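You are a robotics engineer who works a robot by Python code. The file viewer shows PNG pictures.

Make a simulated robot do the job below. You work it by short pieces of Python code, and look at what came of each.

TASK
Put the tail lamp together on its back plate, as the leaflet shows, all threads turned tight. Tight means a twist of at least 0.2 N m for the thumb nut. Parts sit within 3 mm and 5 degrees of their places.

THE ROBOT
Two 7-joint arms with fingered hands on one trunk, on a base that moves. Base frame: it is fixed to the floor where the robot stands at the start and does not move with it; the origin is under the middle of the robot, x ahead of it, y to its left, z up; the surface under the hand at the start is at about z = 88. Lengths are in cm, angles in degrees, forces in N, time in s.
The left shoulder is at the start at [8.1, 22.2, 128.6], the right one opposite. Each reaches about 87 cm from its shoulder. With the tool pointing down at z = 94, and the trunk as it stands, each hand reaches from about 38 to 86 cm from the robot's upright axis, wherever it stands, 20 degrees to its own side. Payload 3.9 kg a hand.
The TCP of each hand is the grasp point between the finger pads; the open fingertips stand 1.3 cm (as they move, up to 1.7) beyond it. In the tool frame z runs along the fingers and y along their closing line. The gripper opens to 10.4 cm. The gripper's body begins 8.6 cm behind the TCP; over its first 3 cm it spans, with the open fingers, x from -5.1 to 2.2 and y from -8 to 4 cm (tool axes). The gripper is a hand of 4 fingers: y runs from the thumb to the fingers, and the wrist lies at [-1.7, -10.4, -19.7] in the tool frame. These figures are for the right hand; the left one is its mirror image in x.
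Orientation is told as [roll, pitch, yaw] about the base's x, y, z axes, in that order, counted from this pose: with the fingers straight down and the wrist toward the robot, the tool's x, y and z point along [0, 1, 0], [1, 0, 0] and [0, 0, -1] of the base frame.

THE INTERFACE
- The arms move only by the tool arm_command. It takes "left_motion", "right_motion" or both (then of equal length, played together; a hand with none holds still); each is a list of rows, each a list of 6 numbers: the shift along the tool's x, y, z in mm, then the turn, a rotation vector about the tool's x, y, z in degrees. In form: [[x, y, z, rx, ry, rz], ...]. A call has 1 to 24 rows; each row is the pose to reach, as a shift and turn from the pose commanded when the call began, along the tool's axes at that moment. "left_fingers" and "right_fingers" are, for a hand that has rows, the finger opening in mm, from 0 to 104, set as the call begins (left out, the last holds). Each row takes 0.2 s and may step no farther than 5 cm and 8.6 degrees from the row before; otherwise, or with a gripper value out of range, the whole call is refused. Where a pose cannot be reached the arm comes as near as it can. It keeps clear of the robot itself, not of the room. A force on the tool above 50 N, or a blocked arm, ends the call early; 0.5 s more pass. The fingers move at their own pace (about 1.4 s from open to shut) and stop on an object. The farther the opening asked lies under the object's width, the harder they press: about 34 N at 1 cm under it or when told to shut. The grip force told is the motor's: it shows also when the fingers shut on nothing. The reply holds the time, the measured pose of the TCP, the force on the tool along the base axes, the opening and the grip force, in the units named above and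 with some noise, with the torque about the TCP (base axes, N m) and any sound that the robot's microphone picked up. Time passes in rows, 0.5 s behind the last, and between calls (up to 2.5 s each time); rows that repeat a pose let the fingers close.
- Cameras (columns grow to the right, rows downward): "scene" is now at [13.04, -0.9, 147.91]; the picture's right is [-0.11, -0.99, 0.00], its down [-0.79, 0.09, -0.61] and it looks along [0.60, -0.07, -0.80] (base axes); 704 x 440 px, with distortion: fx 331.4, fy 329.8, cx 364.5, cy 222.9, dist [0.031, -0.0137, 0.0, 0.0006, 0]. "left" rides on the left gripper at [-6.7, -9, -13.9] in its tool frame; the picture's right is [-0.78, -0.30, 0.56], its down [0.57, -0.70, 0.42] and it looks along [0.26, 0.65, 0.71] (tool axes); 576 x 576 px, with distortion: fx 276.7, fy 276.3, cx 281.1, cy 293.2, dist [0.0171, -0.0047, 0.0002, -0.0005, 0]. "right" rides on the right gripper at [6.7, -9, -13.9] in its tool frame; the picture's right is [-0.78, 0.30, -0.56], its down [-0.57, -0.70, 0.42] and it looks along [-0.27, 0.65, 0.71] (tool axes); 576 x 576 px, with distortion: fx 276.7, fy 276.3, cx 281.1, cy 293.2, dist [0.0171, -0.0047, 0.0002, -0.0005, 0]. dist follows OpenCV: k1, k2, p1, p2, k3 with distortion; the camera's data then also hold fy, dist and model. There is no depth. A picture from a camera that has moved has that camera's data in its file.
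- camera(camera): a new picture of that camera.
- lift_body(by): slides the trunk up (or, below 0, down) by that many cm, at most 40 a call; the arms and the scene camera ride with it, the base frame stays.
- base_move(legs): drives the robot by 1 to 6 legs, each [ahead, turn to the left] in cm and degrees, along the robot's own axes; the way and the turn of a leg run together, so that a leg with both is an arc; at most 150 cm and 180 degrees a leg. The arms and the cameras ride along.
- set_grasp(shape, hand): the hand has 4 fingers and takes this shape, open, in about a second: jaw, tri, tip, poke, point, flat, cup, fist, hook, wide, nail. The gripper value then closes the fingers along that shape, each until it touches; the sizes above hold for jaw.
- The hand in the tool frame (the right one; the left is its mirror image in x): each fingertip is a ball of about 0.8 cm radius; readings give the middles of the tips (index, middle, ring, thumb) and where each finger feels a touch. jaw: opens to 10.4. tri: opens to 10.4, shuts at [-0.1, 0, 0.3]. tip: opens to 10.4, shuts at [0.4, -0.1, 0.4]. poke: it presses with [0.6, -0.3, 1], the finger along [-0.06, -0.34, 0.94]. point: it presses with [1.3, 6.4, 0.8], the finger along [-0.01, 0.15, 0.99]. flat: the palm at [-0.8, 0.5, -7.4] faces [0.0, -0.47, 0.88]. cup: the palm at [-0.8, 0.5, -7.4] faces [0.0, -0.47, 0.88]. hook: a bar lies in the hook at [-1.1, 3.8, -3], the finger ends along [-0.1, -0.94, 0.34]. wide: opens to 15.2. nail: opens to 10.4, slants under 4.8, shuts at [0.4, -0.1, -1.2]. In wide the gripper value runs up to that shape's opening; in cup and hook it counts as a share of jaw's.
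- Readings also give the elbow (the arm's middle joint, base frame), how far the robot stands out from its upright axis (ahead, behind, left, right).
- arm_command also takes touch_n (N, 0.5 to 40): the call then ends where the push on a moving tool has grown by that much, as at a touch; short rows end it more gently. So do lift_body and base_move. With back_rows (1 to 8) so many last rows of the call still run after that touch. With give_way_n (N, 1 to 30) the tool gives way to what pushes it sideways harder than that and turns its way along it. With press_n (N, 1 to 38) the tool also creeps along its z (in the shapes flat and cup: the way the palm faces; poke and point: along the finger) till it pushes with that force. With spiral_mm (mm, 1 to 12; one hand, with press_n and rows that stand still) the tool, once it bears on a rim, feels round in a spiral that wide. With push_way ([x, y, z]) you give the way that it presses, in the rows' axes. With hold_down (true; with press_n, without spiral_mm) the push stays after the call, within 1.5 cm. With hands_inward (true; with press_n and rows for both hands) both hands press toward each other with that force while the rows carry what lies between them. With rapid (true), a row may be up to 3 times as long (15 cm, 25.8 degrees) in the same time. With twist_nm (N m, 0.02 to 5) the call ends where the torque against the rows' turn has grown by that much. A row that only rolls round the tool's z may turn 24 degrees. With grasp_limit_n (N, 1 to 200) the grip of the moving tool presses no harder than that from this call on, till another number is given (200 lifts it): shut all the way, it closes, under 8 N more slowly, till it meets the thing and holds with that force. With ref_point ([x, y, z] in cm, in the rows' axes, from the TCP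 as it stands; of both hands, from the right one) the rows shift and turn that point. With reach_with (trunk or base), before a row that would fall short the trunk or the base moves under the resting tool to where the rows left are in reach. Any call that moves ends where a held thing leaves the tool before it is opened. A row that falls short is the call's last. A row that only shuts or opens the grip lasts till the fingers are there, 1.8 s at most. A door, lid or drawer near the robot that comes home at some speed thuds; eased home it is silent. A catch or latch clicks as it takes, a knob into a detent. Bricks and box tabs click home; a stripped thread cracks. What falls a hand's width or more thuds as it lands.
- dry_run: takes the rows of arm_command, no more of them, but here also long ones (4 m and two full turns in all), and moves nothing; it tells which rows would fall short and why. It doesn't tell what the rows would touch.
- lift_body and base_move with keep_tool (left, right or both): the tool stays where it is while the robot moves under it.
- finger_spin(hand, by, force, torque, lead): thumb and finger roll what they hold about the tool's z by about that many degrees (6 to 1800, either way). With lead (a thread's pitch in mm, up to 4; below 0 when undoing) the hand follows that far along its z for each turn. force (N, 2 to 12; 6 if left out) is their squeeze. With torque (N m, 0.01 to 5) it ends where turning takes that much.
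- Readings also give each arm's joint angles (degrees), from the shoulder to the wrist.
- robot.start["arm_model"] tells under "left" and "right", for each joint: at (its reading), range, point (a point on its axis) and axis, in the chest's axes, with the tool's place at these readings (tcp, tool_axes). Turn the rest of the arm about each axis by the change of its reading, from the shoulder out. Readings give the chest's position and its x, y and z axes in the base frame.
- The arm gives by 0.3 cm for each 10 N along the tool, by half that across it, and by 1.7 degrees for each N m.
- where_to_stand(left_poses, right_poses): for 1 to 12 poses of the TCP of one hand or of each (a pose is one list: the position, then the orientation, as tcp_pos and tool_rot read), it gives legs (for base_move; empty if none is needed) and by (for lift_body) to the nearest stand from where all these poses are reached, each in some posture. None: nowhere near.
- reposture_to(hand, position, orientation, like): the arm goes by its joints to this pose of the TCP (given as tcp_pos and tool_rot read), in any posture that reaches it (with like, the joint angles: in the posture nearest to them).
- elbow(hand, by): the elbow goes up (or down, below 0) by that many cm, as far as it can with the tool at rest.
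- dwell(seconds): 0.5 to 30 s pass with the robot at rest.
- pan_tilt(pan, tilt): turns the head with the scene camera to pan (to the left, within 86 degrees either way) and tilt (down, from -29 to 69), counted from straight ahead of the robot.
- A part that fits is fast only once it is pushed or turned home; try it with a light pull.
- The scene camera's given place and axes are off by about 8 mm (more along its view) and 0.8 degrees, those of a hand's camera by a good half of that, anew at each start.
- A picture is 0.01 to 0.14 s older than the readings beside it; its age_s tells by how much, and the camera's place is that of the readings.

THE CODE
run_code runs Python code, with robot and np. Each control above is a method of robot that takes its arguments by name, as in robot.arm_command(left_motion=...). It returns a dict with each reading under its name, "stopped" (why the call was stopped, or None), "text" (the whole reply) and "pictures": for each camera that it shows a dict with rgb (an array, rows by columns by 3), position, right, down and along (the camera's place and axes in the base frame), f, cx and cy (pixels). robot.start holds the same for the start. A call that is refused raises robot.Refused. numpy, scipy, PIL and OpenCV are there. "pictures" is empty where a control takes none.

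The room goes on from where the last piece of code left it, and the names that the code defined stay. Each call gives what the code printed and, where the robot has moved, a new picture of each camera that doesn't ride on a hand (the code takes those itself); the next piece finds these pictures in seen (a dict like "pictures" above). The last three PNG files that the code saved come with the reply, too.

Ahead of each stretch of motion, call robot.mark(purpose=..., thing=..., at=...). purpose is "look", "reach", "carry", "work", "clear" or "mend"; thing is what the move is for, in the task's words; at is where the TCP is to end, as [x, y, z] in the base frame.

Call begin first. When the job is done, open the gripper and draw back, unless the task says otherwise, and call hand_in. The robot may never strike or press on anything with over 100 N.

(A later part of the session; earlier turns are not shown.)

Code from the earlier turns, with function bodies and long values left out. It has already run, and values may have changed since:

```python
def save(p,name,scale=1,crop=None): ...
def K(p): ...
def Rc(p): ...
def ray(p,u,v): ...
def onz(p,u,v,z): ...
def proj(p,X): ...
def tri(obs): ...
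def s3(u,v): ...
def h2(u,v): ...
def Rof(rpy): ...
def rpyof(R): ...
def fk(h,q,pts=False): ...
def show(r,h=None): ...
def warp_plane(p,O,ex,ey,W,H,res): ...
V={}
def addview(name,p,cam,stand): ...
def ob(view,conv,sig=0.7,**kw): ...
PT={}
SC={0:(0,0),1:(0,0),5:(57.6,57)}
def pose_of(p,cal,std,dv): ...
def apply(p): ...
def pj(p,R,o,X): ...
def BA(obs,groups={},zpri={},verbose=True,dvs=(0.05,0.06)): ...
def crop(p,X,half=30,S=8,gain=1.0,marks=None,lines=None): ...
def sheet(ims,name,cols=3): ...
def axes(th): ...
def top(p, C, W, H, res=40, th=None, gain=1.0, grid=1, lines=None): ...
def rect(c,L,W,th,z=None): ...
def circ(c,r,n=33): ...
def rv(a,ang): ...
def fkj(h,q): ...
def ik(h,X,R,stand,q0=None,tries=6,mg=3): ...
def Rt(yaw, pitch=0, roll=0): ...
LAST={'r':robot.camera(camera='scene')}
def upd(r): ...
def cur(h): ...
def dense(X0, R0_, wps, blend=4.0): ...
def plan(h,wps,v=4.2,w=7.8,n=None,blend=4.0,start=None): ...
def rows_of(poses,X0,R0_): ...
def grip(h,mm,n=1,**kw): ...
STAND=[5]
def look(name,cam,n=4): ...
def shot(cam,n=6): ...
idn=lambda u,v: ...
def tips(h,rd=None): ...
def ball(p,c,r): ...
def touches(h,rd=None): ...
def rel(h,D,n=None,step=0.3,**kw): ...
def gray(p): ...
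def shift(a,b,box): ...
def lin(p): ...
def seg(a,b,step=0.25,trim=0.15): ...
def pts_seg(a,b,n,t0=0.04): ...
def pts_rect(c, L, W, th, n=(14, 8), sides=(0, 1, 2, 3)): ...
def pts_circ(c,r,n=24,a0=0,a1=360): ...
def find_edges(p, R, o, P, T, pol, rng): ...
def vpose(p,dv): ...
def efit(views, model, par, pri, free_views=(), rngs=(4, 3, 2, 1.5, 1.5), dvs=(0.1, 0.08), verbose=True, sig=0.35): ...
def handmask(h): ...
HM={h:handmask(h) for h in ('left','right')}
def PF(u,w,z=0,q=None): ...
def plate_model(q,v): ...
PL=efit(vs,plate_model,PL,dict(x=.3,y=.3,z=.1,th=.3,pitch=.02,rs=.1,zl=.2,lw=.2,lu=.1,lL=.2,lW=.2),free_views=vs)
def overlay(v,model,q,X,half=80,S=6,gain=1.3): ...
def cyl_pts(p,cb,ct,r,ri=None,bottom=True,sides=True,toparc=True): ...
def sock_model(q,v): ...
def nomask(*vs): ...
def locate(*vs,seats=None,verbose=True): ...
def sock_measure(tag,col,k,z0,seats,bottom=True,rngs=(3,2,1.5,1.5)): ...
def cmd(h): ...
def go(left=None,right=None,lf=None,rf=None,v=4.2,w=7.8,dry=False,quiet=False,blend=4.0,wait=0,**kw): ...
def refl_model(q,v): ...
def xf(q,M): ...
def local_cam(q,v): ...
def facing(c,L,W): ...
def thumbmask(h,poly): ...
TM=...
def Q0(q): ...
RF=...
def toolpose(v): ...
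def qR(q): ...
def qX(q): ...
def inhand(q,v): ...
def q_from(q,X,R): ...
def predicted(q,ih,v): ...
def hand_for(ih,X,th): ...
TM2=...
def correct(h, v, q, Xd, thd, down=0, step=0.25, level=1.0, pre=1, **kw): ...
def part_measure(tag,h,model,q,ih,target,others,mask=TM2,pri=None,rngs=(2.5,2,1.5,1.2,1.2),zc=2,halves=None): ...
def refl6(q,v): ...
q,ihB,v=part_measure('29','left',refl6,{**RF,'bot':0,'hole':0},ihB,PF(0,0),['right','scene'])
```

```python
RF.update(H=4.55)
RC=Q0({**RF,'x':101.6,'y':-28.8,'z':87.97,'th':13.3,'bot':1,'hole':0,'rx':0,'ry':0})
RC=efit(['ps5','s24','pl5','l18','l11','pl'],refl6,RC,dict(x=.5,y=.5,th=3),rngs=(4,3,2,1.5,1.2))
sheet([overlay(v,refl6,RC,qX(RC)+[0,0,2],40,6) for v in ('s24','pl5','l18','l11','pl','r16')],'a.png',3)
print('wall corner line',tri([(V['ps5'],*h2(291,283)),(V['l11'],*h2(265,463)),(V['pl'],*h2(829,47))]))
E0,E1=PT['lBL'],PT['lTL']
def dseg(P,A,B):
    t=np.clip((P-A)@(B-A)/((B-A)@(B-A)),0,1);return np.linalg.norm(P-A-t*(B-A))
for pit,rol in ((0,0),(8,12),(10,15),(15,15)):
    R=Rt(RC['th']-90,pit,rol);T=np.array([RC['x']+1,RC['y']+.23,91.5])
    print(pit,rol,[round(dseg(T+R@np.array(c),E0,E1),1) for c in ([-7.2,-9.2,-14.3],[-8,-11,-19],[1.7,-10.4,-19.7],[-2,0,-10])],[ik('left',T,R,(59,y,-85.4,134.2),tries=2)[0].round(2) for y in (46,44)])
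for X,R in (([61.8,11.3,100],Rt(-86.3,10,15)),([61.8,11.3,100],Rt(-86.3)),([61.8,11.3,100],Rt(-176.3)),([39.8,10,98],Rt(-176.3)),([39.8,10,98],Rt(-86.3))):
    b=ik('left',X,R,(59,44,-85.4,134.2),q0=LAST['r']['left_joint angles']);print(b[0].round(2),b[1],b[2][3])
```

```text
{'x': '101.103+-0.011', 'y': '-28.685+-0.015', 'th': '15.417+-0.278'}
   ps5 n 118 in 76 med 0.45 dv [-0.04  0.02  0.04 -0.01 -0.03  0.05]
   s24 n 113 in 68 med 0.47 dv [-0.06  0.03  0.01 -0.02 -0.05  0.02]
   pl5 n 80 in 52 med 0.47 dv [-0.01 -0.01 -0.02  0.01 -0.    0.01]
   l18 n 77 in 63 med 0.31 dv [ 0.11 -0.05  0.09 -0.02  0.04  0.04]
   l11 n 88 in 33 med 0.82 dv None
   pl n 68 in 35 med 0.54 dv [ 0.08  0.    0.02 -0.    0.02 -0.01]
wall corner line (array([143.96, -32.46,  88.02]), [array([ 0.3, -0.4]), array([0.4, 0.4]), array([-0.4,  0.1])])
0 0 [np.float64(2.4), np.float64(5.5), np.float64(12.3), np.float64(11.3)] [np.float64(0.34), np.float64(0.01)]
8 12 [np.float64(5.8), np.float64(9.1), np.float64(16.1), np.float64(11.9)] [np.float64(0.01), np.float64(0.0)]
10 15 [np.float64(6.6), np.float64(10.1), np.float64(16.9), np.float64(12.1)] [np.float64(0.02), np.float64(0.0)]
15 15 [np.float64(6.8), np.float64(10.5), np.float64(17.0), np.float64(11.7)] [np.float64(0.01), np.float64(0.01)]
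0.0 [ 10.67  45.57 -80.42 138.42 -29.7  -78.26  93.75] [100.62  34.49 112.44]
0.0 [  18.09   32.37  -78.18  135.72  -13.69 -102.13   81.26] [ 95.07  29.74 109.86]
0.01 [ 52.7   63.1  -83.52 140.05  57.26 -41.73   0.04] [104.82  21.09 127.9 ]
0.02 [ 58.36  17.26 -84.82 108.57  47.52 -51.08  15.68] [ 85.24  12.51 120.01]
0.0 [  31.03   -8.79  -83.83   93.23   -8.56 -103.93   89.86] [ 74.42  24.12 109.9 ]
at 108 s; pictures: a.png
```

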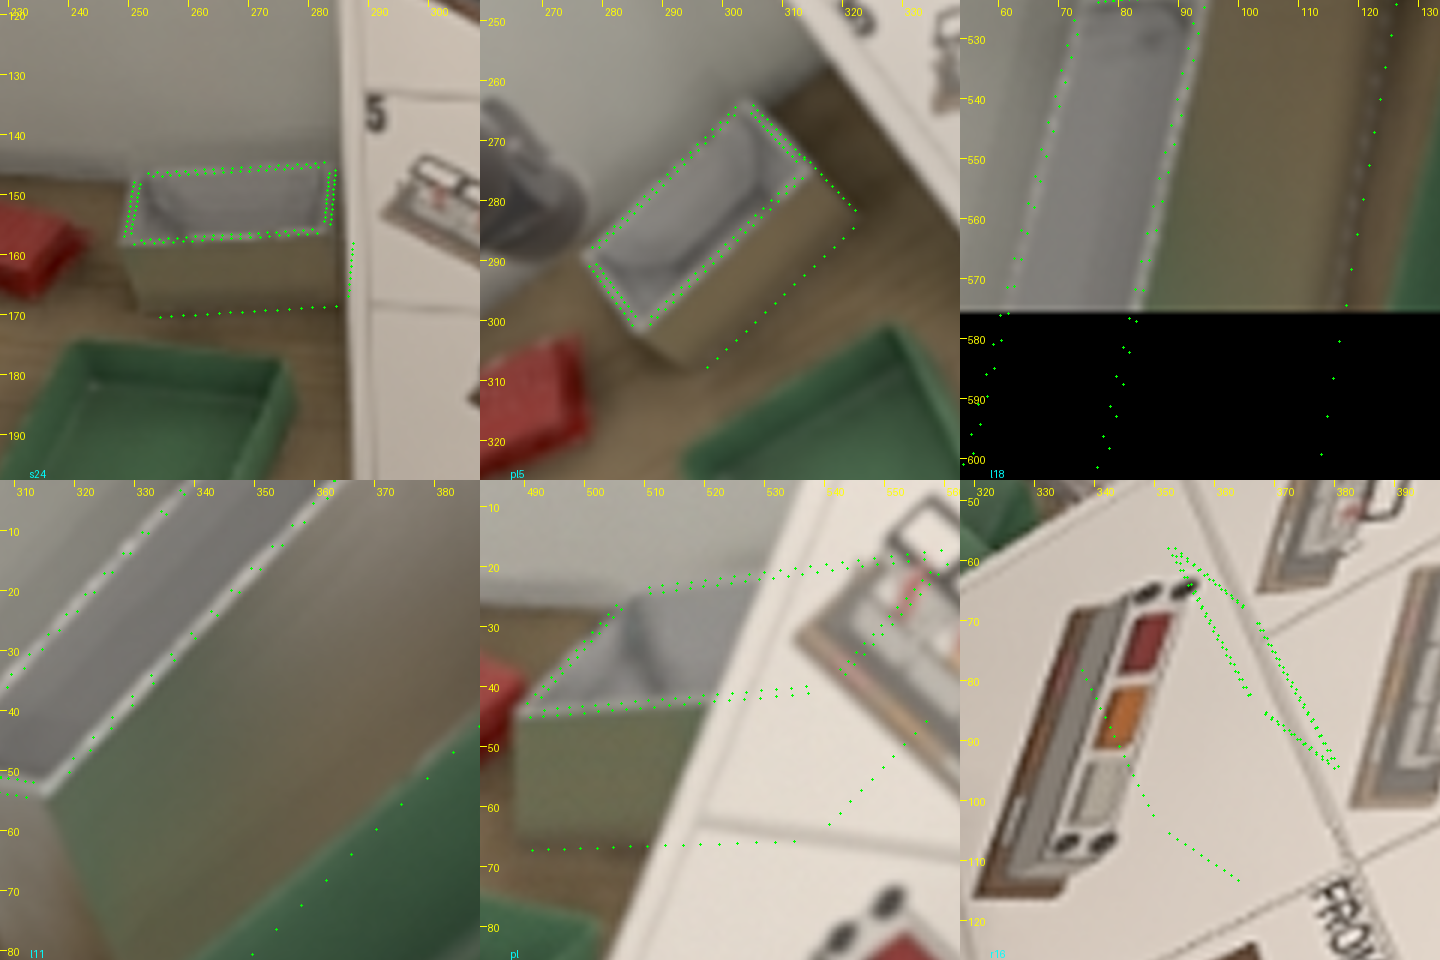

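```python
Xl,Rl=cur('left');RG=Rt(RC['th']-90,8,14)
robot.mark(purpose='reach',thing='reflector',at=[102,-28.4,91.6])
r=go(left=[([Xl[0],Xl[1],104],Rl,4),([99,0,106],RG)],lf=72,wait=1,v=4.7)
r=upd(robot.base_move(legs=[[11.5,0]]));show(r)
STAND[0]=6;SC[6]=tuple(r['robot x, y, heading'][:2])
look('s30','scene');look('r30','right');look('l30','left');V['r30']['mask']=HM['right'];V['l30']['mask']=HM['left']
locate('s30','r30',seats=[])
save(V['l30'],'l.png',1.5)
```

```text
{'clock': 112.8, 'stopped': None, 'robot x, y, heading': [57.64, 57.03, -85.4], 'chest position': [57.94, 56.86, 134.26]}
left pos [ 99.15   0.09 105.93] rot [-13.9  -8.1 -74.9] F [ 0.6 -0.4  0.6] T [ 0.04 -0.01 -0.05] gap 7.24 grip 0.0 q [  4.4  62.  -12.4 111.   41.5 -50.2  46.7]
  > left joints allow a turn about the tool's z of: [200.0, -90.0]
  > stops so far: 1
16 rows; off by {'left': array([ 0.15,  0.09, -0.07])} elbows [106.47, 48.86, 120.28] [19.0, 35.5, 114.46]
{'clock': 114.7, 'stopped': None, 'robot x, y, heading': [58.8, 45.14, -85.5], 'chest position': [59.12, 45.13, 134.28]}
left pos [100.32 -11.7  105.96] rot [-13.8  -8.  -74.7] F [-0.2  0.7 -0.5] T [ 0.02  0.01 -0.01] gap 7.24 grip 0.1 q [  4.4  62.  -12.4 111.   41.3 -50.3  46.8]
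right pos [ 25.12 -11.81 107.17] rot [ -0.1  -0.2 -24.8] F [0.3 0.2 0.2] T [-0.01 -0.01 -0.01] gap 7.66 grip 0.2 q [ 17.2  39.3  13.6  97.   70.8 -99.2 -50.4]
  > stops so far: 1
{}
   s30 n 126 in 100 med 0.23 dv [-0.06 -0.01  0.08  0.04  0.02  0.17]
   r30 n 0 in 0 med 0.00 dv [0. 0. 0. 0. 0. 0.]
at 115 s; pictures: scene, l.png
```

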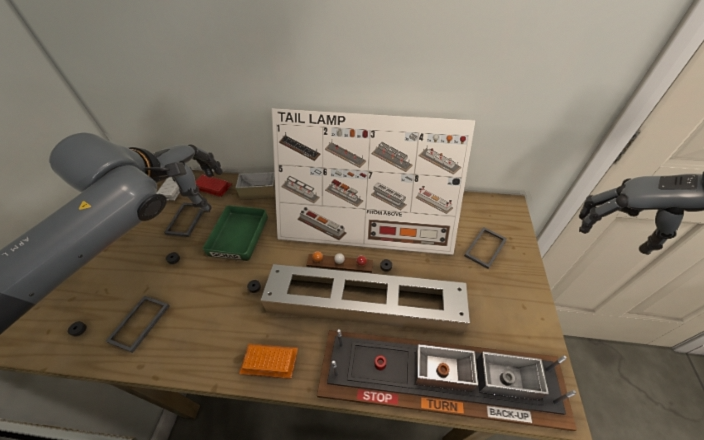

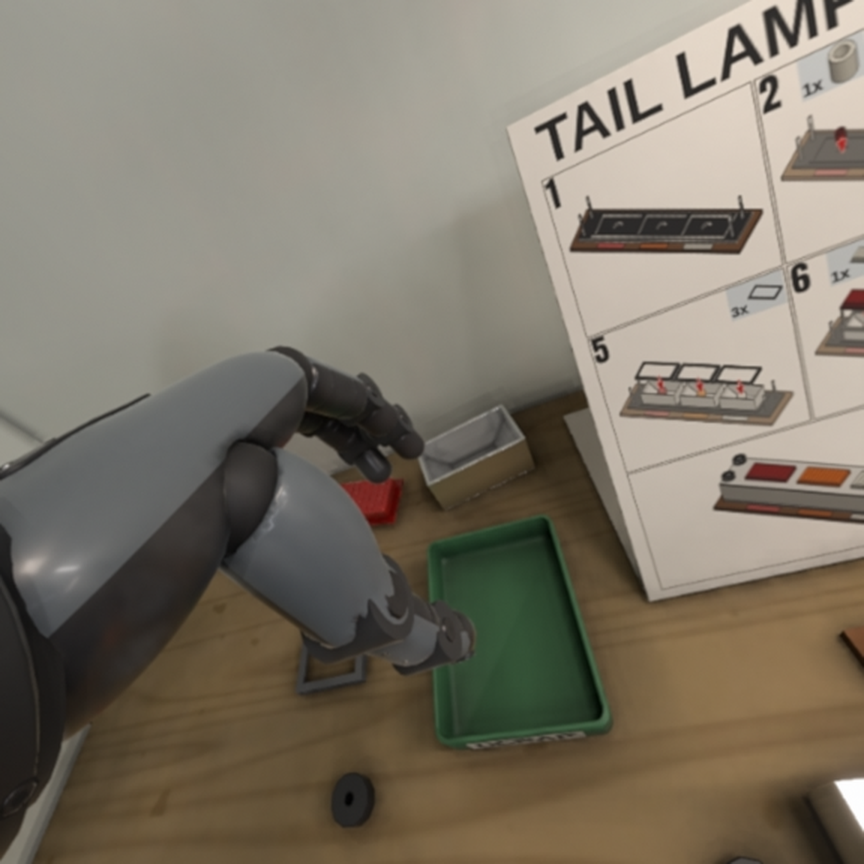

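```python
V['l30']['mask']=thumbmask('left',TM)
RC2=efit(['l30'],refl6,RC,dict(x=.5,y=.5,th=3),rngs=(4,3,2,1.5,1.2))
RG=Rt((RC2['th']*2+RC['th'])/3-90,8,14);U_,W_=axes(RC2['th']);T=np.array([RC2['x'],RC2['y'],91.55])+0.9*U_+0.1*W_*-1
wp=[(T+[0,0,9],RG,5),(T,RG)]
d=go(left=wp,dry=True)
if 'every row is in reach' in d['text']:
    r=go(left=wp,v=3.2)
    look('l31','left');V['l31']['mask']=thumbmask('left',TM)
    RC3=efit(['l31'],refl6,RC2,dict(x=.5,y=.5,th=3),rngs=(4,3,2,1.5,1.2));print(inhand(RC3,'l31')[0])
    overlay('l31',refl6,RC3,(288,330),150,4).save('a.png')
```

```text
{'x': '101.040+-0.016', 'y': '-28.750+-0.014', 'th': '14.769+-0.309'}
   l30 n 134 in 96 med 0.30 dv None
8 rows: every row is in reach
left fingertips at the last pose, as now bent (base frame): [[101.9, -33.2, 92.0], [104.0, -32.7, 91.5], [105.7, -26.3, 95.9], [100.7, -24.4, 90.6]]
{'clock': 117.0, 'stopped': None, 'robot x, y, heading': [58.8, 45.15, -85.5], 'chest position': [59.03, 45.06, 134.25]}
left pos [102.11 -28.74  91.58] rot [-14.1  -8.  -74.9] F [ 0.3 -0.5  0.2] T [-0.04  0.01  0.01] gap 7.24 grip 0.1 q [ 45.3  33.  -32.9  38.1  55.9 -28.6  13.6]
  > left joints allow a turn about the tool's z of: [0.0, -50.0]
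  > stops so far: 1
10 rows; off by {'left': array([ 0.17, -0.12,  0.03])} elbows [95.07, 17.6, 119.29] [20.03, 23.48, 114.26]
{'x': '101.056+-0.007', 'y': '-28.688+-0.010', 'th': '15.156+-0.204'}
   l31 n 72 in 61 med 0.15 dv None
[-0.04 -0.81  3.72]
at 117 s; pictures: scene, a.png
```

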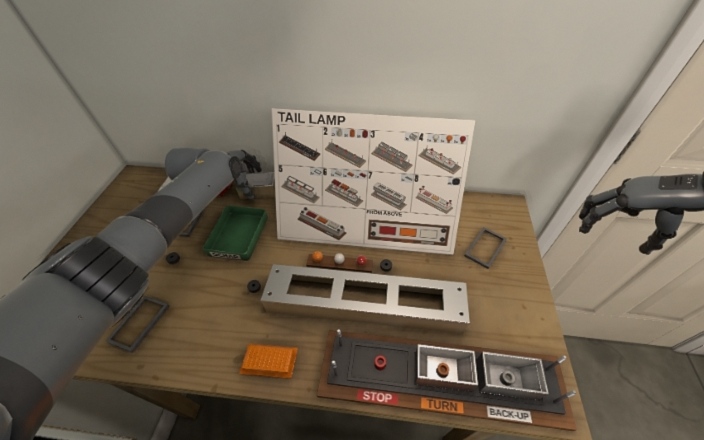

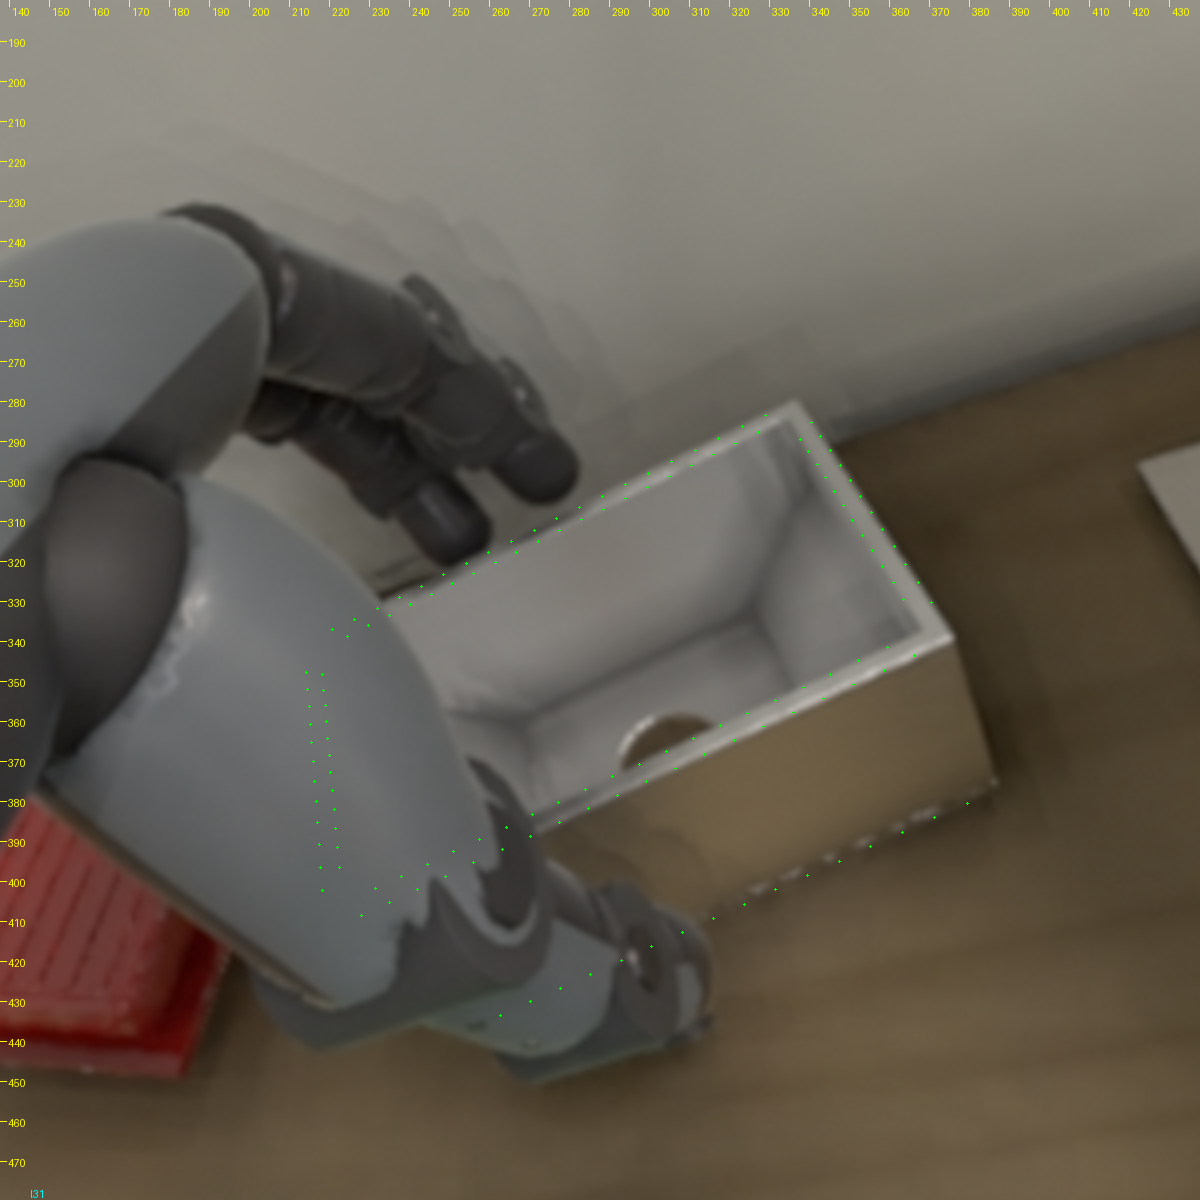

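```python
def go(left=None,right=None,lf=None,rf=None,v=4.5,w=7.8,dry=False,quiet=False,blend=4.0,wait=0,slow=(),**kw):
    W={h:list(x) for h,x in (('left',left),('right',right)) if x is not None};base={h:cmd(h) for h in W};fin={h:W[h][-1] for h in W}
    for h in slow: W[h][-1]=(np.array(fin[h][0],float)+[0,0,0.75],fin[h][1])
    n=max(len(plan(h,x,v,w,blend=blend,start=base[h])) for h,x in W.items())
    PL_={h:[base[h]]*wait+plan(h,x,v,w,n,blend,start=base[h]) for h,x in W.items()};n+=wait
    if slow:
        for h in W: PL_[h]+=[(np.array(fin[h][0],float)+[0,0,dz*(h in slow)],fin[h][1]) for dz in (0.4,0.17,0)]
        n+=3
    if dry:
        idx=np.unique(np.linspace(0,n-1,min(n,24)).round().astype(int))
        d=robot.dry_run(**{h+'_motion':rows_of([PL_[h][i] for i in idx],*base[h]) for h in W});print(n,'rows:',d['text'][-700:]);return d
    k=int(np.ceil(n/24));cuts=np.linspace(0,n,k+1).round().astype(int)
    for a,b in zip(cuts[:-1],cuts[1:]):
        args={h+'_motion':rows_of(PL_[h][a:b],*base[h]) for h in W}
        if a==0:
            if lf is not None: args['left_fingers']=lf
            if rf is not None: args['right_fingers']=rf
        r=upd(robot.arm_command(**args,**kw))
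        for h in W: base[h]=PL_[h][b-1]
        if r['stopped']: break
    if not quiet:
        show(r,list(W)[0] if len(W)==1 else None);print(n,'rows; off by',{h:cur(h)[0]-PL_[h][-1][0] for h in W},'elbows',r['left_elbow'],r['right_elbow'])
    return r
def ok(**kw):
    return 'every row is in reach' in go(dry=True,**kw)['text']
r=grip('left',0,grasp_limit_n=13)
look('l32','left');V['l32']['mask']=thumbmask('left',TM2)
qc=efit(['l32'],refl6,RC3,dict(x=.5,y=.5,z=.05,th=3,rx=.7,ry=.7),rngs=(6,4,3,2,1.5,1.2));ihC=inhand(qc,'l32');print(ihC[0])
overlay('l32',refl6,qc,(300,350),100,4).save('a.png')
XC,RC_=hand_for(ihC,PF(11,0,2.3),PL['th']);print(XC,rpyof(RC_));Xl,Rl=cur('left')
wp=[(Xl+[0,1,10],Rl,5),([97,-2,103.5],Rl,10),([XC[0],XC[1],104],RC_,3.5),(XC,RC_)]
ok(left=wp,slow=['left'])
```

```text
{'clock': 118.7, 'stopped': None, 'robot x, y, heading': [58.8, 45.15, -85.5], 'chest position': [59.05, 45.08, 134.25]}
left pos [102.11 -28.71  91.59] rot [-14.1  -8.  -74.9] F [ 0.4 -0.6 -0.6] T [0.03 0.   0.  ] gap 4.84 grip 13.1 q [ 45.2  33.  -32.9  38.2  55.8 -28.6  13.8]
  > left_mean force: [0.0, -0.25, 0.46]
  > left_touch: [[-1.01, 2.54, 0.29], [1.14, 2.61, 0.26], -, [0.11, -2.85, 0.43]]
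  > right_mean force: [0.08, 0.21, -0.01]
  > left joints allow a turn about the tool's z of: [0.0, -50.0]
  > stops so far: 1
tips [[-0.92, 3.16, 0.37], [1.06, 3.05, 0.42], [2.99, -0.73, -5.87], [0.05, -3.43, 0.33]]
{'x': '101.096+-0.031', 'y': '-28.870+-0.045', 'z': '87.986+-0.038', 'th': '15.011+-0.260', 'rx': '-1.052+-0.245', 'ry': '-0.130+-0.418'}
   l32 n 69 in 63 med 0.14 dv None
[-0.06 -0.59  3.74]
[62.73 11.28 95.93] [-13.81  -7.11 -86.03]
22 rows: left hand would fall short: row 14, 15, 16, 17, 18, 19, 20, 21, 22 (row 14: the arm would meet the robot's body; short by 4.1 cm and 1.0 degrees; another posture of the arm reaches the last pose; with reach_with the robot looks for a place from which the rows are in reach)
left fingertips at the last pose, as now bent (base frame): [[61.9, 8.0, 96.2], [63.9, 8.2, 95.7], [66.9, 12.9, 100.8], [62.4, 14.6, 95.2]]
at 119 s; pictures: scene, a.png
```

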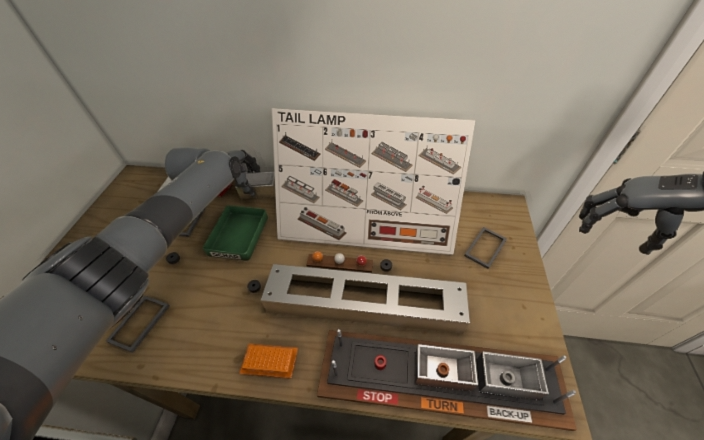

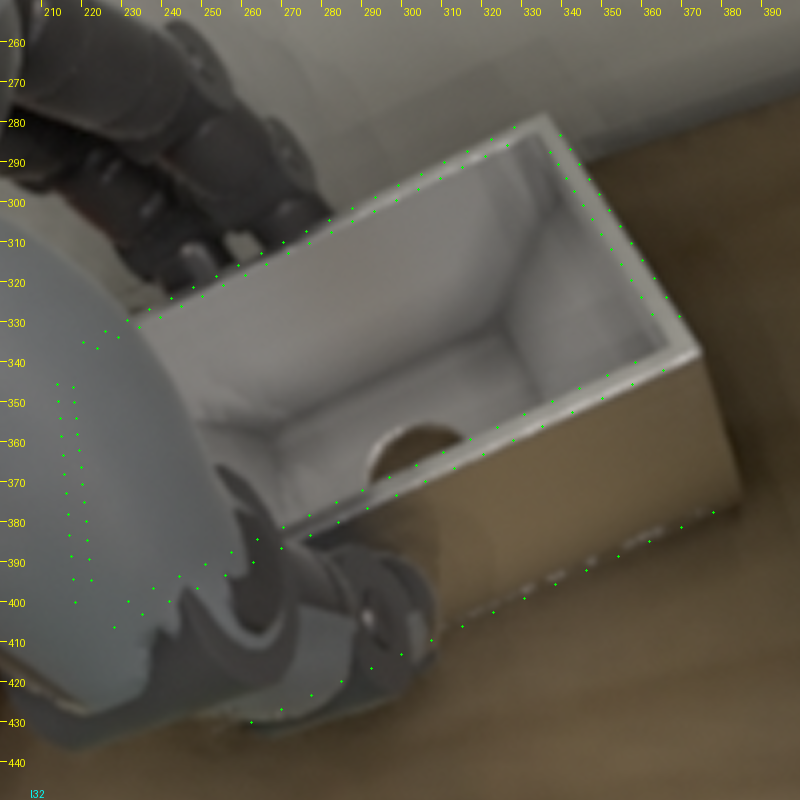

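```python
robot.mark(purpose='carry',thing='reflector',at=(XC-[0,0,2.3]).round(1).tolist())
r=go(left=[(Xl+[0,1,10],Rl,6),([96,-6,103.5],Rl)])
r=upd(robot.base_move(legs=[[-7,0]]));show(r,'left')
STAND[0]=7;SC[7]=tuple(r['robot x, y, heading'][:2])
look('l33','left');look('s33','scene');V['l33']['mask']=thumbmask('left',TM2);locate('s33',seats=[])
qc=efit(['l33'],refl6,predicted(qc,ihC,'l33'),dict(x=.1,y=.1,z=.05,th=2,rx=2,ry=2),rngs=(4,3,2,1.5,1.2));ihC=inhand(qc,'l33');print(ihC[0])
XC,RC_=hand_for(ihC,PF(11,0,2.3),PL['th']);print(XC,rpyof(RC_))
wp=[([XC[0],XC[1],104],RC_,3.5),(XC,RC_)]
if ok(left=wp+[(XC-[0,0,2.5],RC_)]):
    r=go(left=wp,slow=['left'])
    q,ihC,v=part_measure('34','left',refl6,RF,ihC,PF(11,0),['right','scene'])
    save(V['r34'],'r.png',1.5)
```

```text
{'clock': 121.0, 'stopped': None, 'robot x, y, heading': [58.8, 45.15, -85.5], 'chest position': [59.06, 45.1, 134.29]}
left pos [ 95.95  -5.99 103.52] rot [-13.9  -8.2 -74.7] F [ 0.   0.4 -0.7] T [ 0.02  0.04 -0.01] gap 4.8 grip 12.4 q [ -8.   59.6 -11.1 122.4  29.7 -49.8  54. ]
  > left_touch: [[-1.01, 2.54, 0.32], [1.06, 2.63, 0.33], -, [0.04, -2.91, 0.42]]
  > left joints allow a turn about the tool's z of: [30.0, -80.0]
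  > stops so far: 1
9 rows; off by {'left': array([-0.05,  0.01,  0.02])} elbows [106.29, 42.45, 118.94] [20.03, 23.48, 114.26]
{'clock': 122.6, 'stopped': None, 'robot x, y, heading': [58.33, 52.06, -85.2], 'chest position': [58.43, 52.06, 134.2]}
left pos [ 95.38   0.95 103.46] rot [-13.9  -8.1 -74.7] F [-0.7 -0.8 -0.4] T [-0.02  0.01 -0.02] gap 4.71 grip 13.1 q [ -7.9  59.7 -11.1 122.3  30.  -49.8  53.9]
  > left_touch: [[-0.99, 2.61, 0.35], [1.09, 2.57, 0.3], -, [0.01, -2.79, 0.38]]
  > stops so far: 1
{}
   s33 n 126 in 100 med 0.21 dv [-0.06  0.02  0.02 -0.01  0.    0.14]
{'x': '94.589+-0.037', 'y': '0.918+-0.033', 'z': '99.810+-0.035', 'th': '15.178+-0.308', 'rx': '-0.945+-0.220', 'ry': '-0.366+-0.529'}
   l33 n 73 in 62 med 0.14 dv None
[-0.06 -0.62  3.75]
[62.74 11.25 95.94] [-13.93  -7.13 -86.25]
12 rows: every row is in reach
left fingertips at the last pose, as now bent (base frame): [[61.9, 8.1, 93.7], [63.9, 8.2, 93.2], [67.1, 12.6, 98.8], [62.4, 14.6, 92.7]]
{'clock': 125.6, 'stopped': None, 'robot x, y, heading': [58.33, 52.04, -85.2], 'chest position': [58.4, 52.1, 134.24]}
left pos [62.74 11.23 95.85] rot [-14.   -7.2 -86.3] F [ 0.2 -0.2  0.7] T [-0.02 -0.01 -0.02] gap 4.66 grip 13.3 q [  0.8  32.6 -59.  124.9 -19.3 -66.6  73.8]
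  > left_touch: [[-1.02, 2.62, 0.38], [1.05, 2.58, 0.35], -, [0.01, -2.8, 0.4]]
  > left joints allow a turn about the tool's z of: [240.0, -70.0]
  > stops so far: 1
14 rows; off by {'left': array([-0.  , -0.02, -0.09])} elbows [94.8, 46.04, 108.7] [19.45, 30.54, 114.48]
{}
   l34 n 84 in 83 med 0.13 dv [-0.12  0.06  0.03 -0.04 -0.07 -0.06]
   r34 n 105 in 101 med 0.10 dv [ 0.01 -0.1  -0.03  0.05 -0.02  0.02]
   s34 n 113 in 81 med 0.27 dv [-0.05  0.01  0.05  0.   -0.03  0.07]
{'x': '61.744+-0.009', 'y': '11.274+-0.010', 'z': '92.253+-0.008', 'th': '3.481+-0.116', 'rx': '-0.054+-0.125', 'ry': '-0.369+-0.109'}
   l34 n 97 in 90 med 0.19 dv [-0.12  0.06  0.03 -0.04 -0.07 -0.06]
   r34 n 109 in 94 med 0.17 dv [ 0.01 -0.1  -0.03  0.05 -0.02  0.02]
   s34 n 110 in 95 med 0.20 dv [-0.05  0.01  0.05  0.   -0.03  0.07]
offset [-0.03 -0.08  2.29] yaw -0.23 rx -0.05 ry -0.37
at 126 s; pictures: scene, a.png, r.png
```

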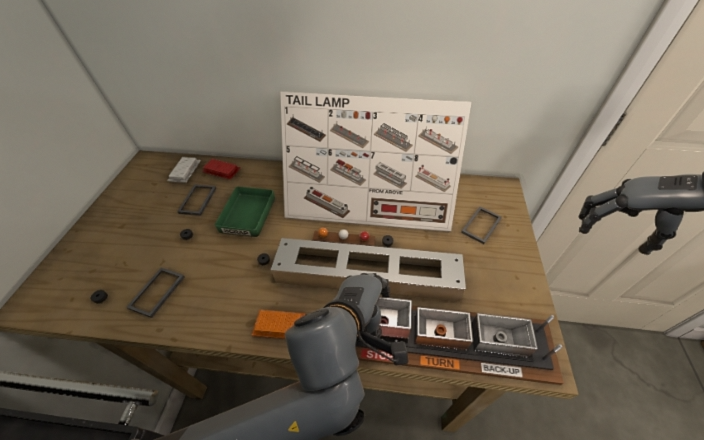

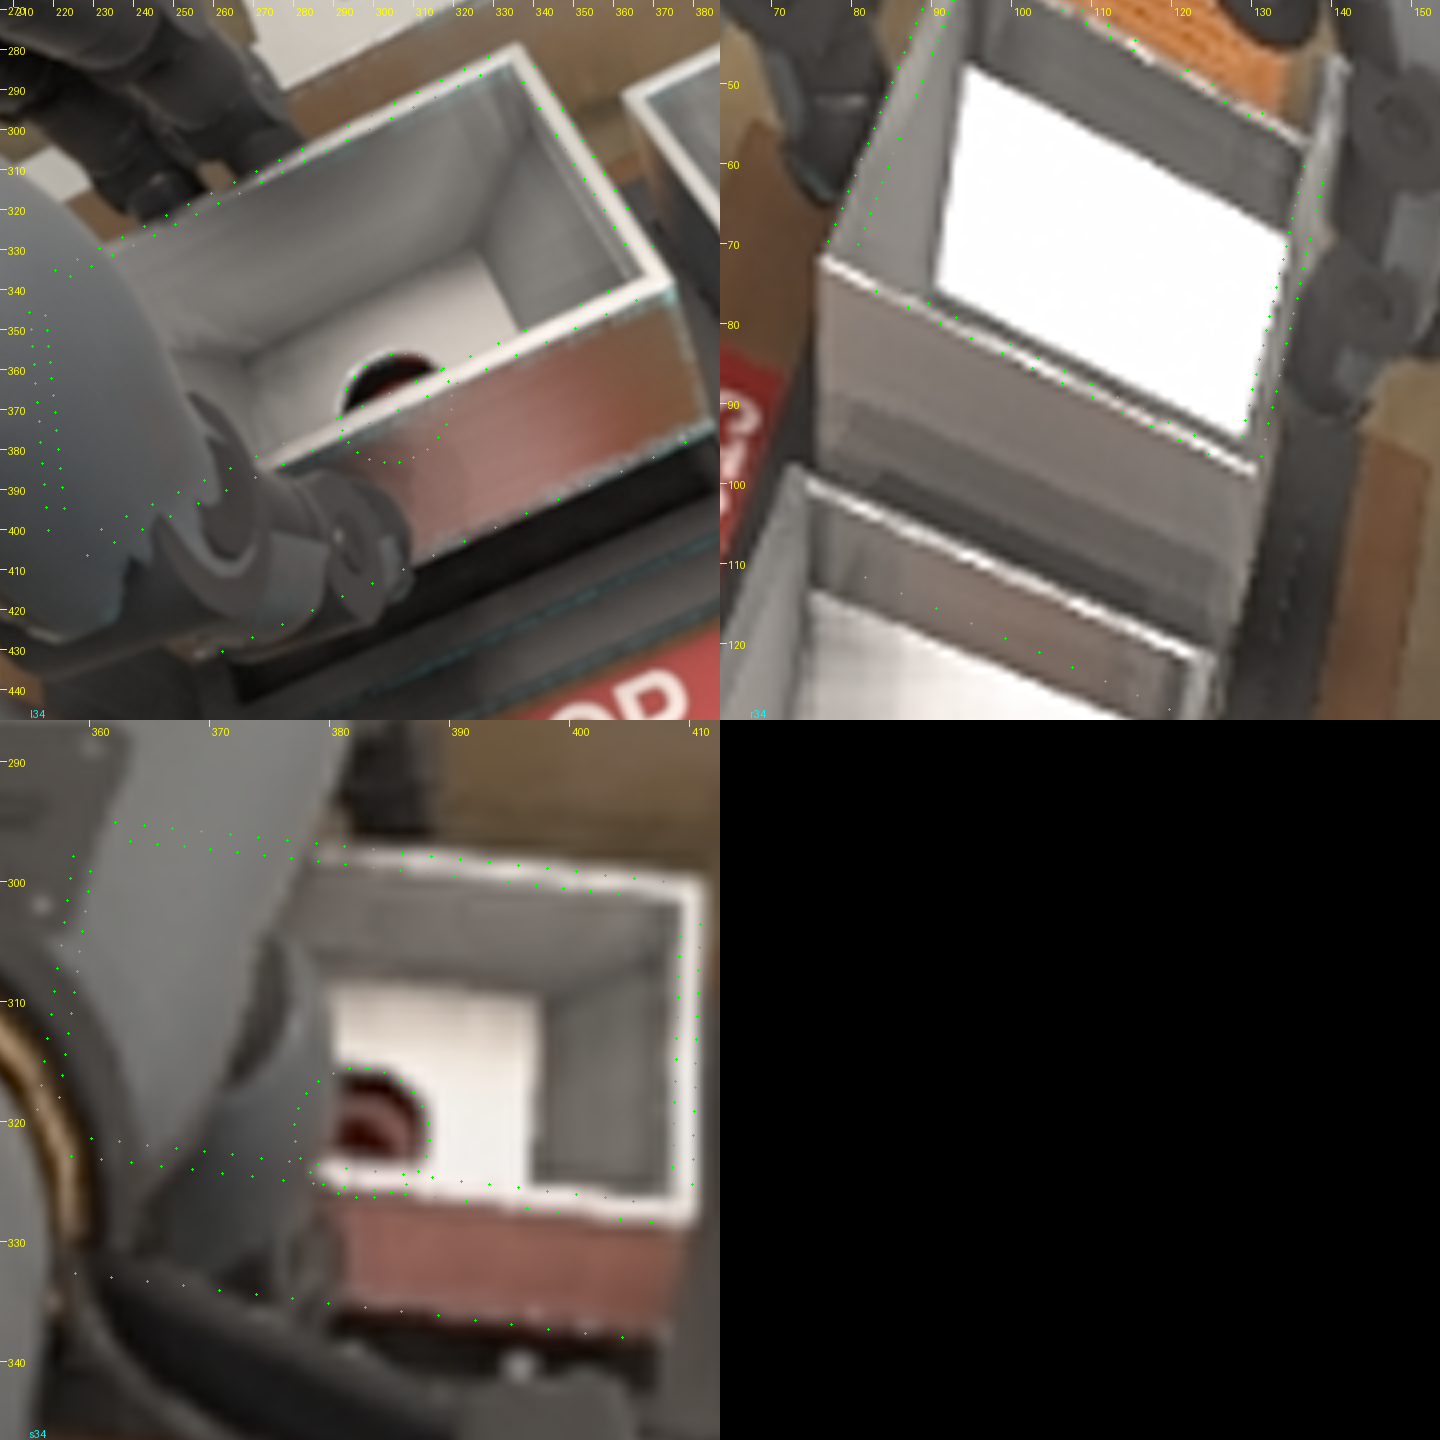

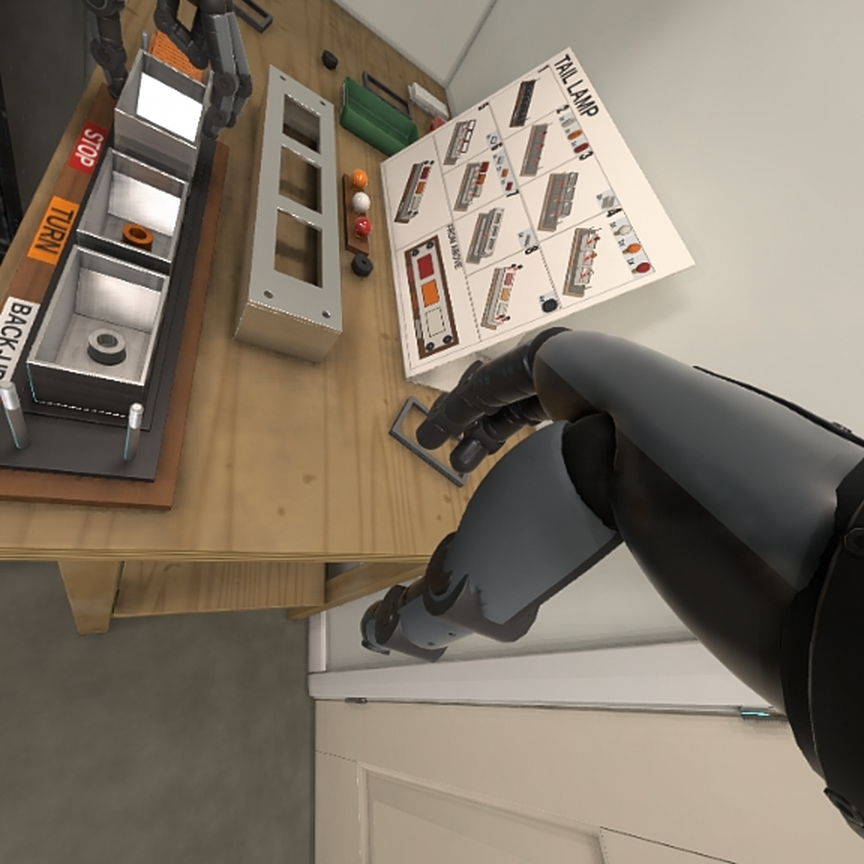

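```python
robot.mark(purpose='work',thing='reflector',at=[62.8,11.3,93.6])
r=correct('left',v,q,PF(11,0,2.2),PL['th'],down=0.27,level=0,pre=1,step=0.14)
q,ihC,v=part_measure('35','left',refl6,RF,ihC,PF(11,0),['right','scene'])
e=qX(q)-PF(11,0)
if np.hypot(*e[:2])<0.12:
    r=correct('left',v,q,qX(q)-[e[0]*.9,e[1]*.9,0.02],PL['th'],down=2.4,level=0,pre=1,step=0.22,touch_n=4)
    q,ihC,v=part_measure('36','left',refl6,{**RF,'bot':0,'hole':0},ihC,PF(11,0),['right','scene'])
```

```text
{'clock': 126.6, 'stopped': None, 'robot x, y, heading': [58.33, 52.04, -85.2], 'chest position': [58.41, 52.11, 134.24]}
left pos [62.77 11.29 95.61] rot [-13.8  -7.2 -85.9] F [-0.2  0.7 -1.1] T [0.03 0.02 0.01] gap 4.66 grip 12.7 q [  0.3  32.5 -59.  124.5 -19.9 -66.3  74.3]
  > left_touch: [[-0.98, 2.56, 0.38], [1.13, 2.64, 0.42], -, [0.0, -2.8, 0.38]]
  > left joints allow a turn about the tool's z of: [240.0, -70.0]
  > stops so far: 1
{}
   l35 n 82 in 81 med 0.11 dv [-0.06 -0.01  0.05  0.02 -0.01  0.01]
   r35 n 105 in 100 med 0.12 dv [ 0.01 -0.09 -0.03  0.06 -0.02  0.01]
   s35 n 111 in 82 med 0.24 dv [-0.04  0.02  0.05 -0.   -0.03  0.06]
{'x': '61.896+-0.009', 'y': '11.334+-0.010', 'z': '91.902+-0.008', 'th': '3.956+-0.113', 'rx': '-0.172+-0.123', 'ry': '-0.336+-0.107'}
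   l35 n 100 in 91 med 0.18 dv [-0.06 -0.01  0.05  0.02 -0.01  0.01]
   r35 n 108 in 98 med 0.13 dv [ 0.01 -0.09 -0.03  0.06 -0.02  0.01]
   s35 n 109 in 95 med 0.26 dv [-0.04  0.02  0.05 -0.   -0.03  0.06]
offset [ 0.13 -0.02  1.94] yaw 0.25 rx -0.17 ry -0.34
at 127 s; pictures: scene, a.png
```

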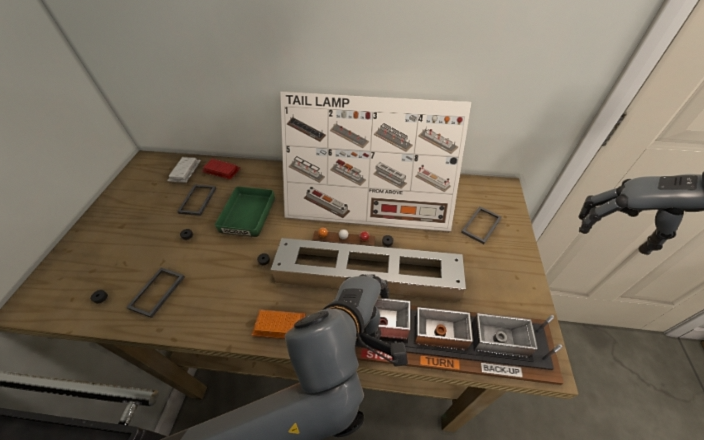

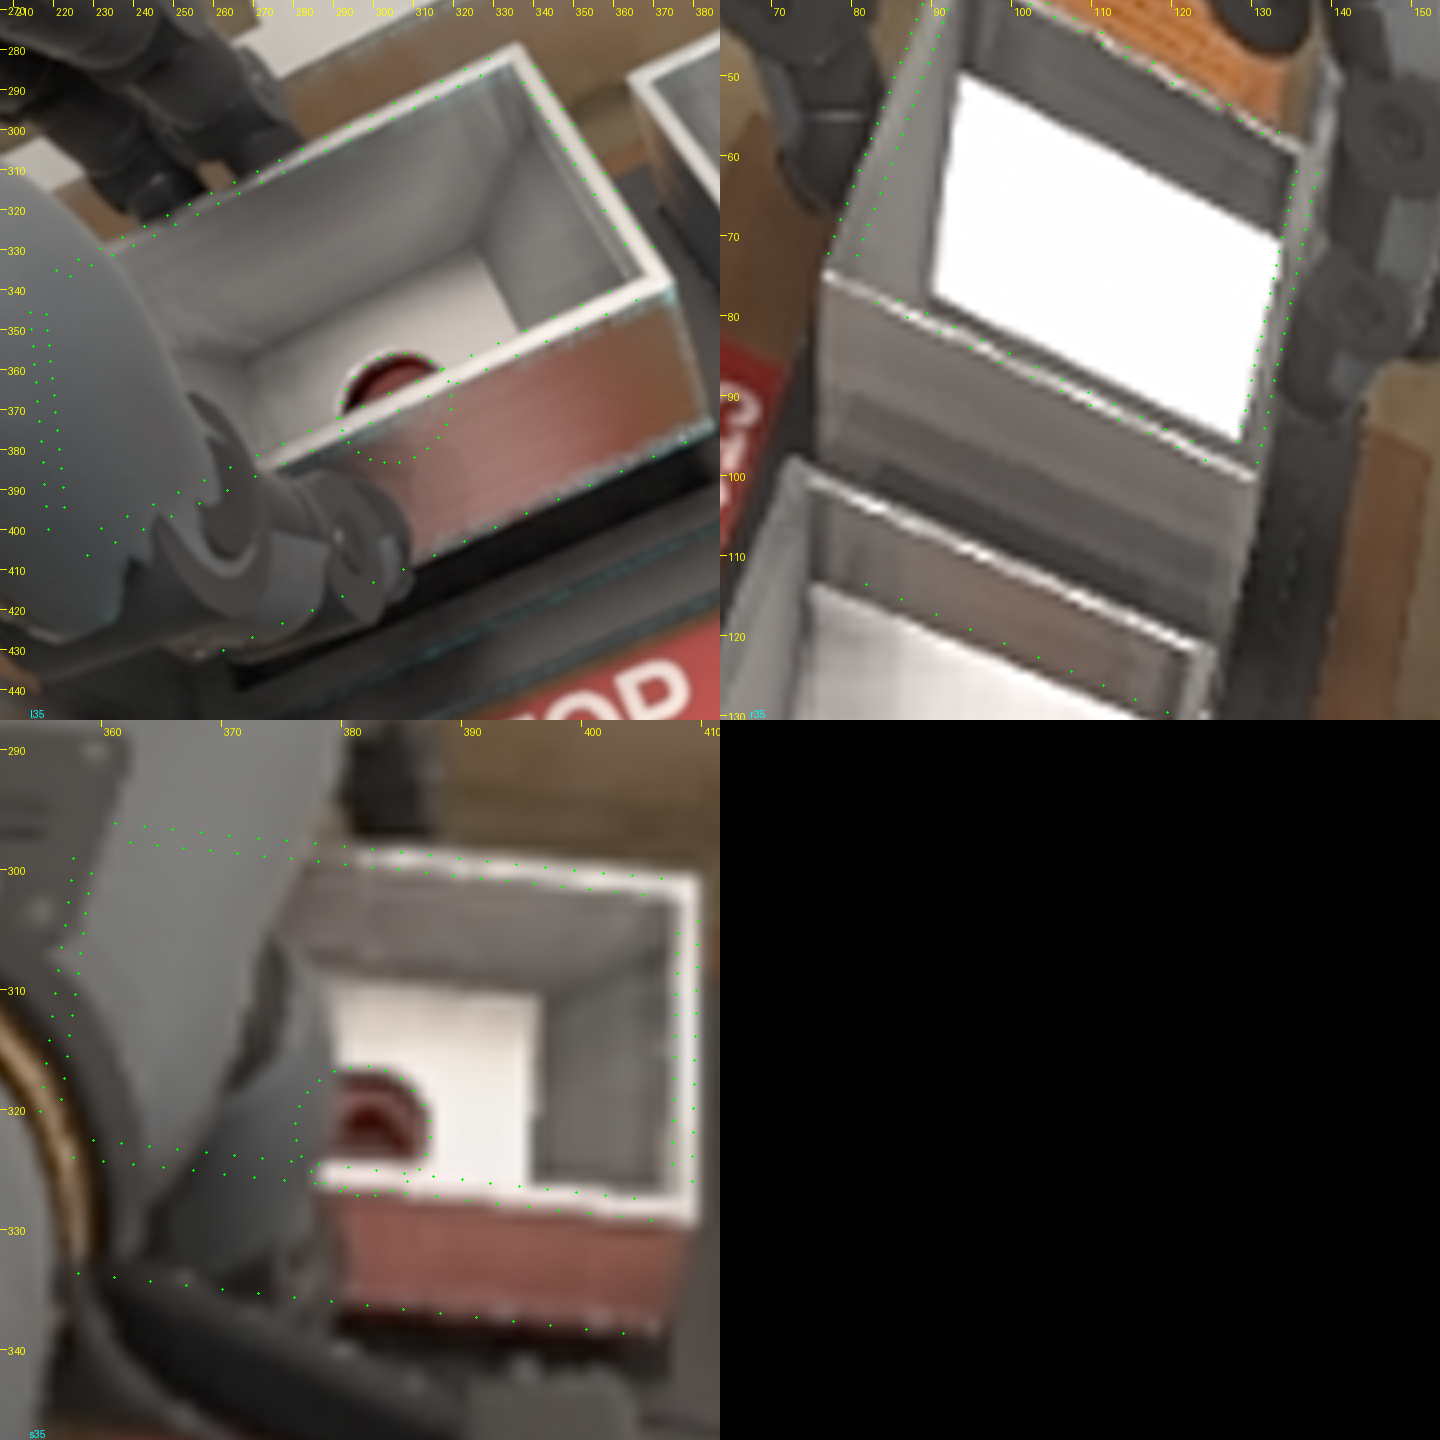

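```python
r=correct('left',v,q,qX(q)+[-0.08,0.01,0.0],q['th']-0.1,down=2.4,level=0,pre=1,step=0.22,touch_n=4)
q,ihC,v=part_measure('36','left',refl6,{**RF,'bot':0,'hole':0},ihC,PF(11,0),['right','scene'])
```

```text
{'clock': 129.2, 'stopped': "stopped in row 10 (left hand): the force on the tool changed by as much as was asked; the commanded pose now lies on the row's line, as far along as the tool got", 'robot x, y, heading': [58.33, 52.04, -85.2], 'chest position': [58.31, 51.98, 134.29]}
left pos [62.71 11.33 94.08] rot [-13.8  -7.2 -85.9] F [ 0.1 -2.2 -1. ] T [ 0.   -0.02 -0.02] gap 4.74 grip 13.1 q [ -0.4  32.1 -59.2 122.1 -21.2 -64.1  75.1]
  > left_touch: [[-0.95, 2.58, 0.41], [1.08, 2.6, 0.41], -, [0.12, -2.84, 0.23]]
  > left joints allow a turn about the tool's z of: [240.0, -70.0]
  > stops so far: 1
  > stopped in row 10 (left hand): the force on the tool changed by as much as was asked; the commanded pose now lies on the row's line, as far along as the tool got
{}
   l36 n 81 in 81 med 0.17 dv [-0.06  0.05 -0.01 -0.01 -0.03 -0.01]
   r36 n 106 in 102 med 0.10 dv [ 0.01 -0.09 -0.03  0.05 -0.02  0.01]
   s36 n 104 in 76 med 0.22 dv [-0.04  0.02  0.06  0.   -0.03  0.07]
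{'x': '61.793+-0.011', 'y': '11.404+-0.014', 'z': '90.504+-0.008', 'th': '3.580+-0.119', 'rx': '0.010+-0.164', 'ry': '-0.264+-0.122'}
   l36 n 81 in 77 med 0.15 dv [-0.06  0.05 -0.01 -0.01 -0.03 -0.01]
   r36 n 106 in 98 med 0.15 dv [ 0.01 -0.09 -0.03  0.05 -0.02  0.01]
   s36 n 77 in 71 med 0.22 dv [-0.04  0.02  0.06  0.   -0.03  0.07]
offset [0.02 0.05 0.54] yaw -0.13 rx 0.01 ry -0.26
at 129 s; pictures: scene, a.png
```

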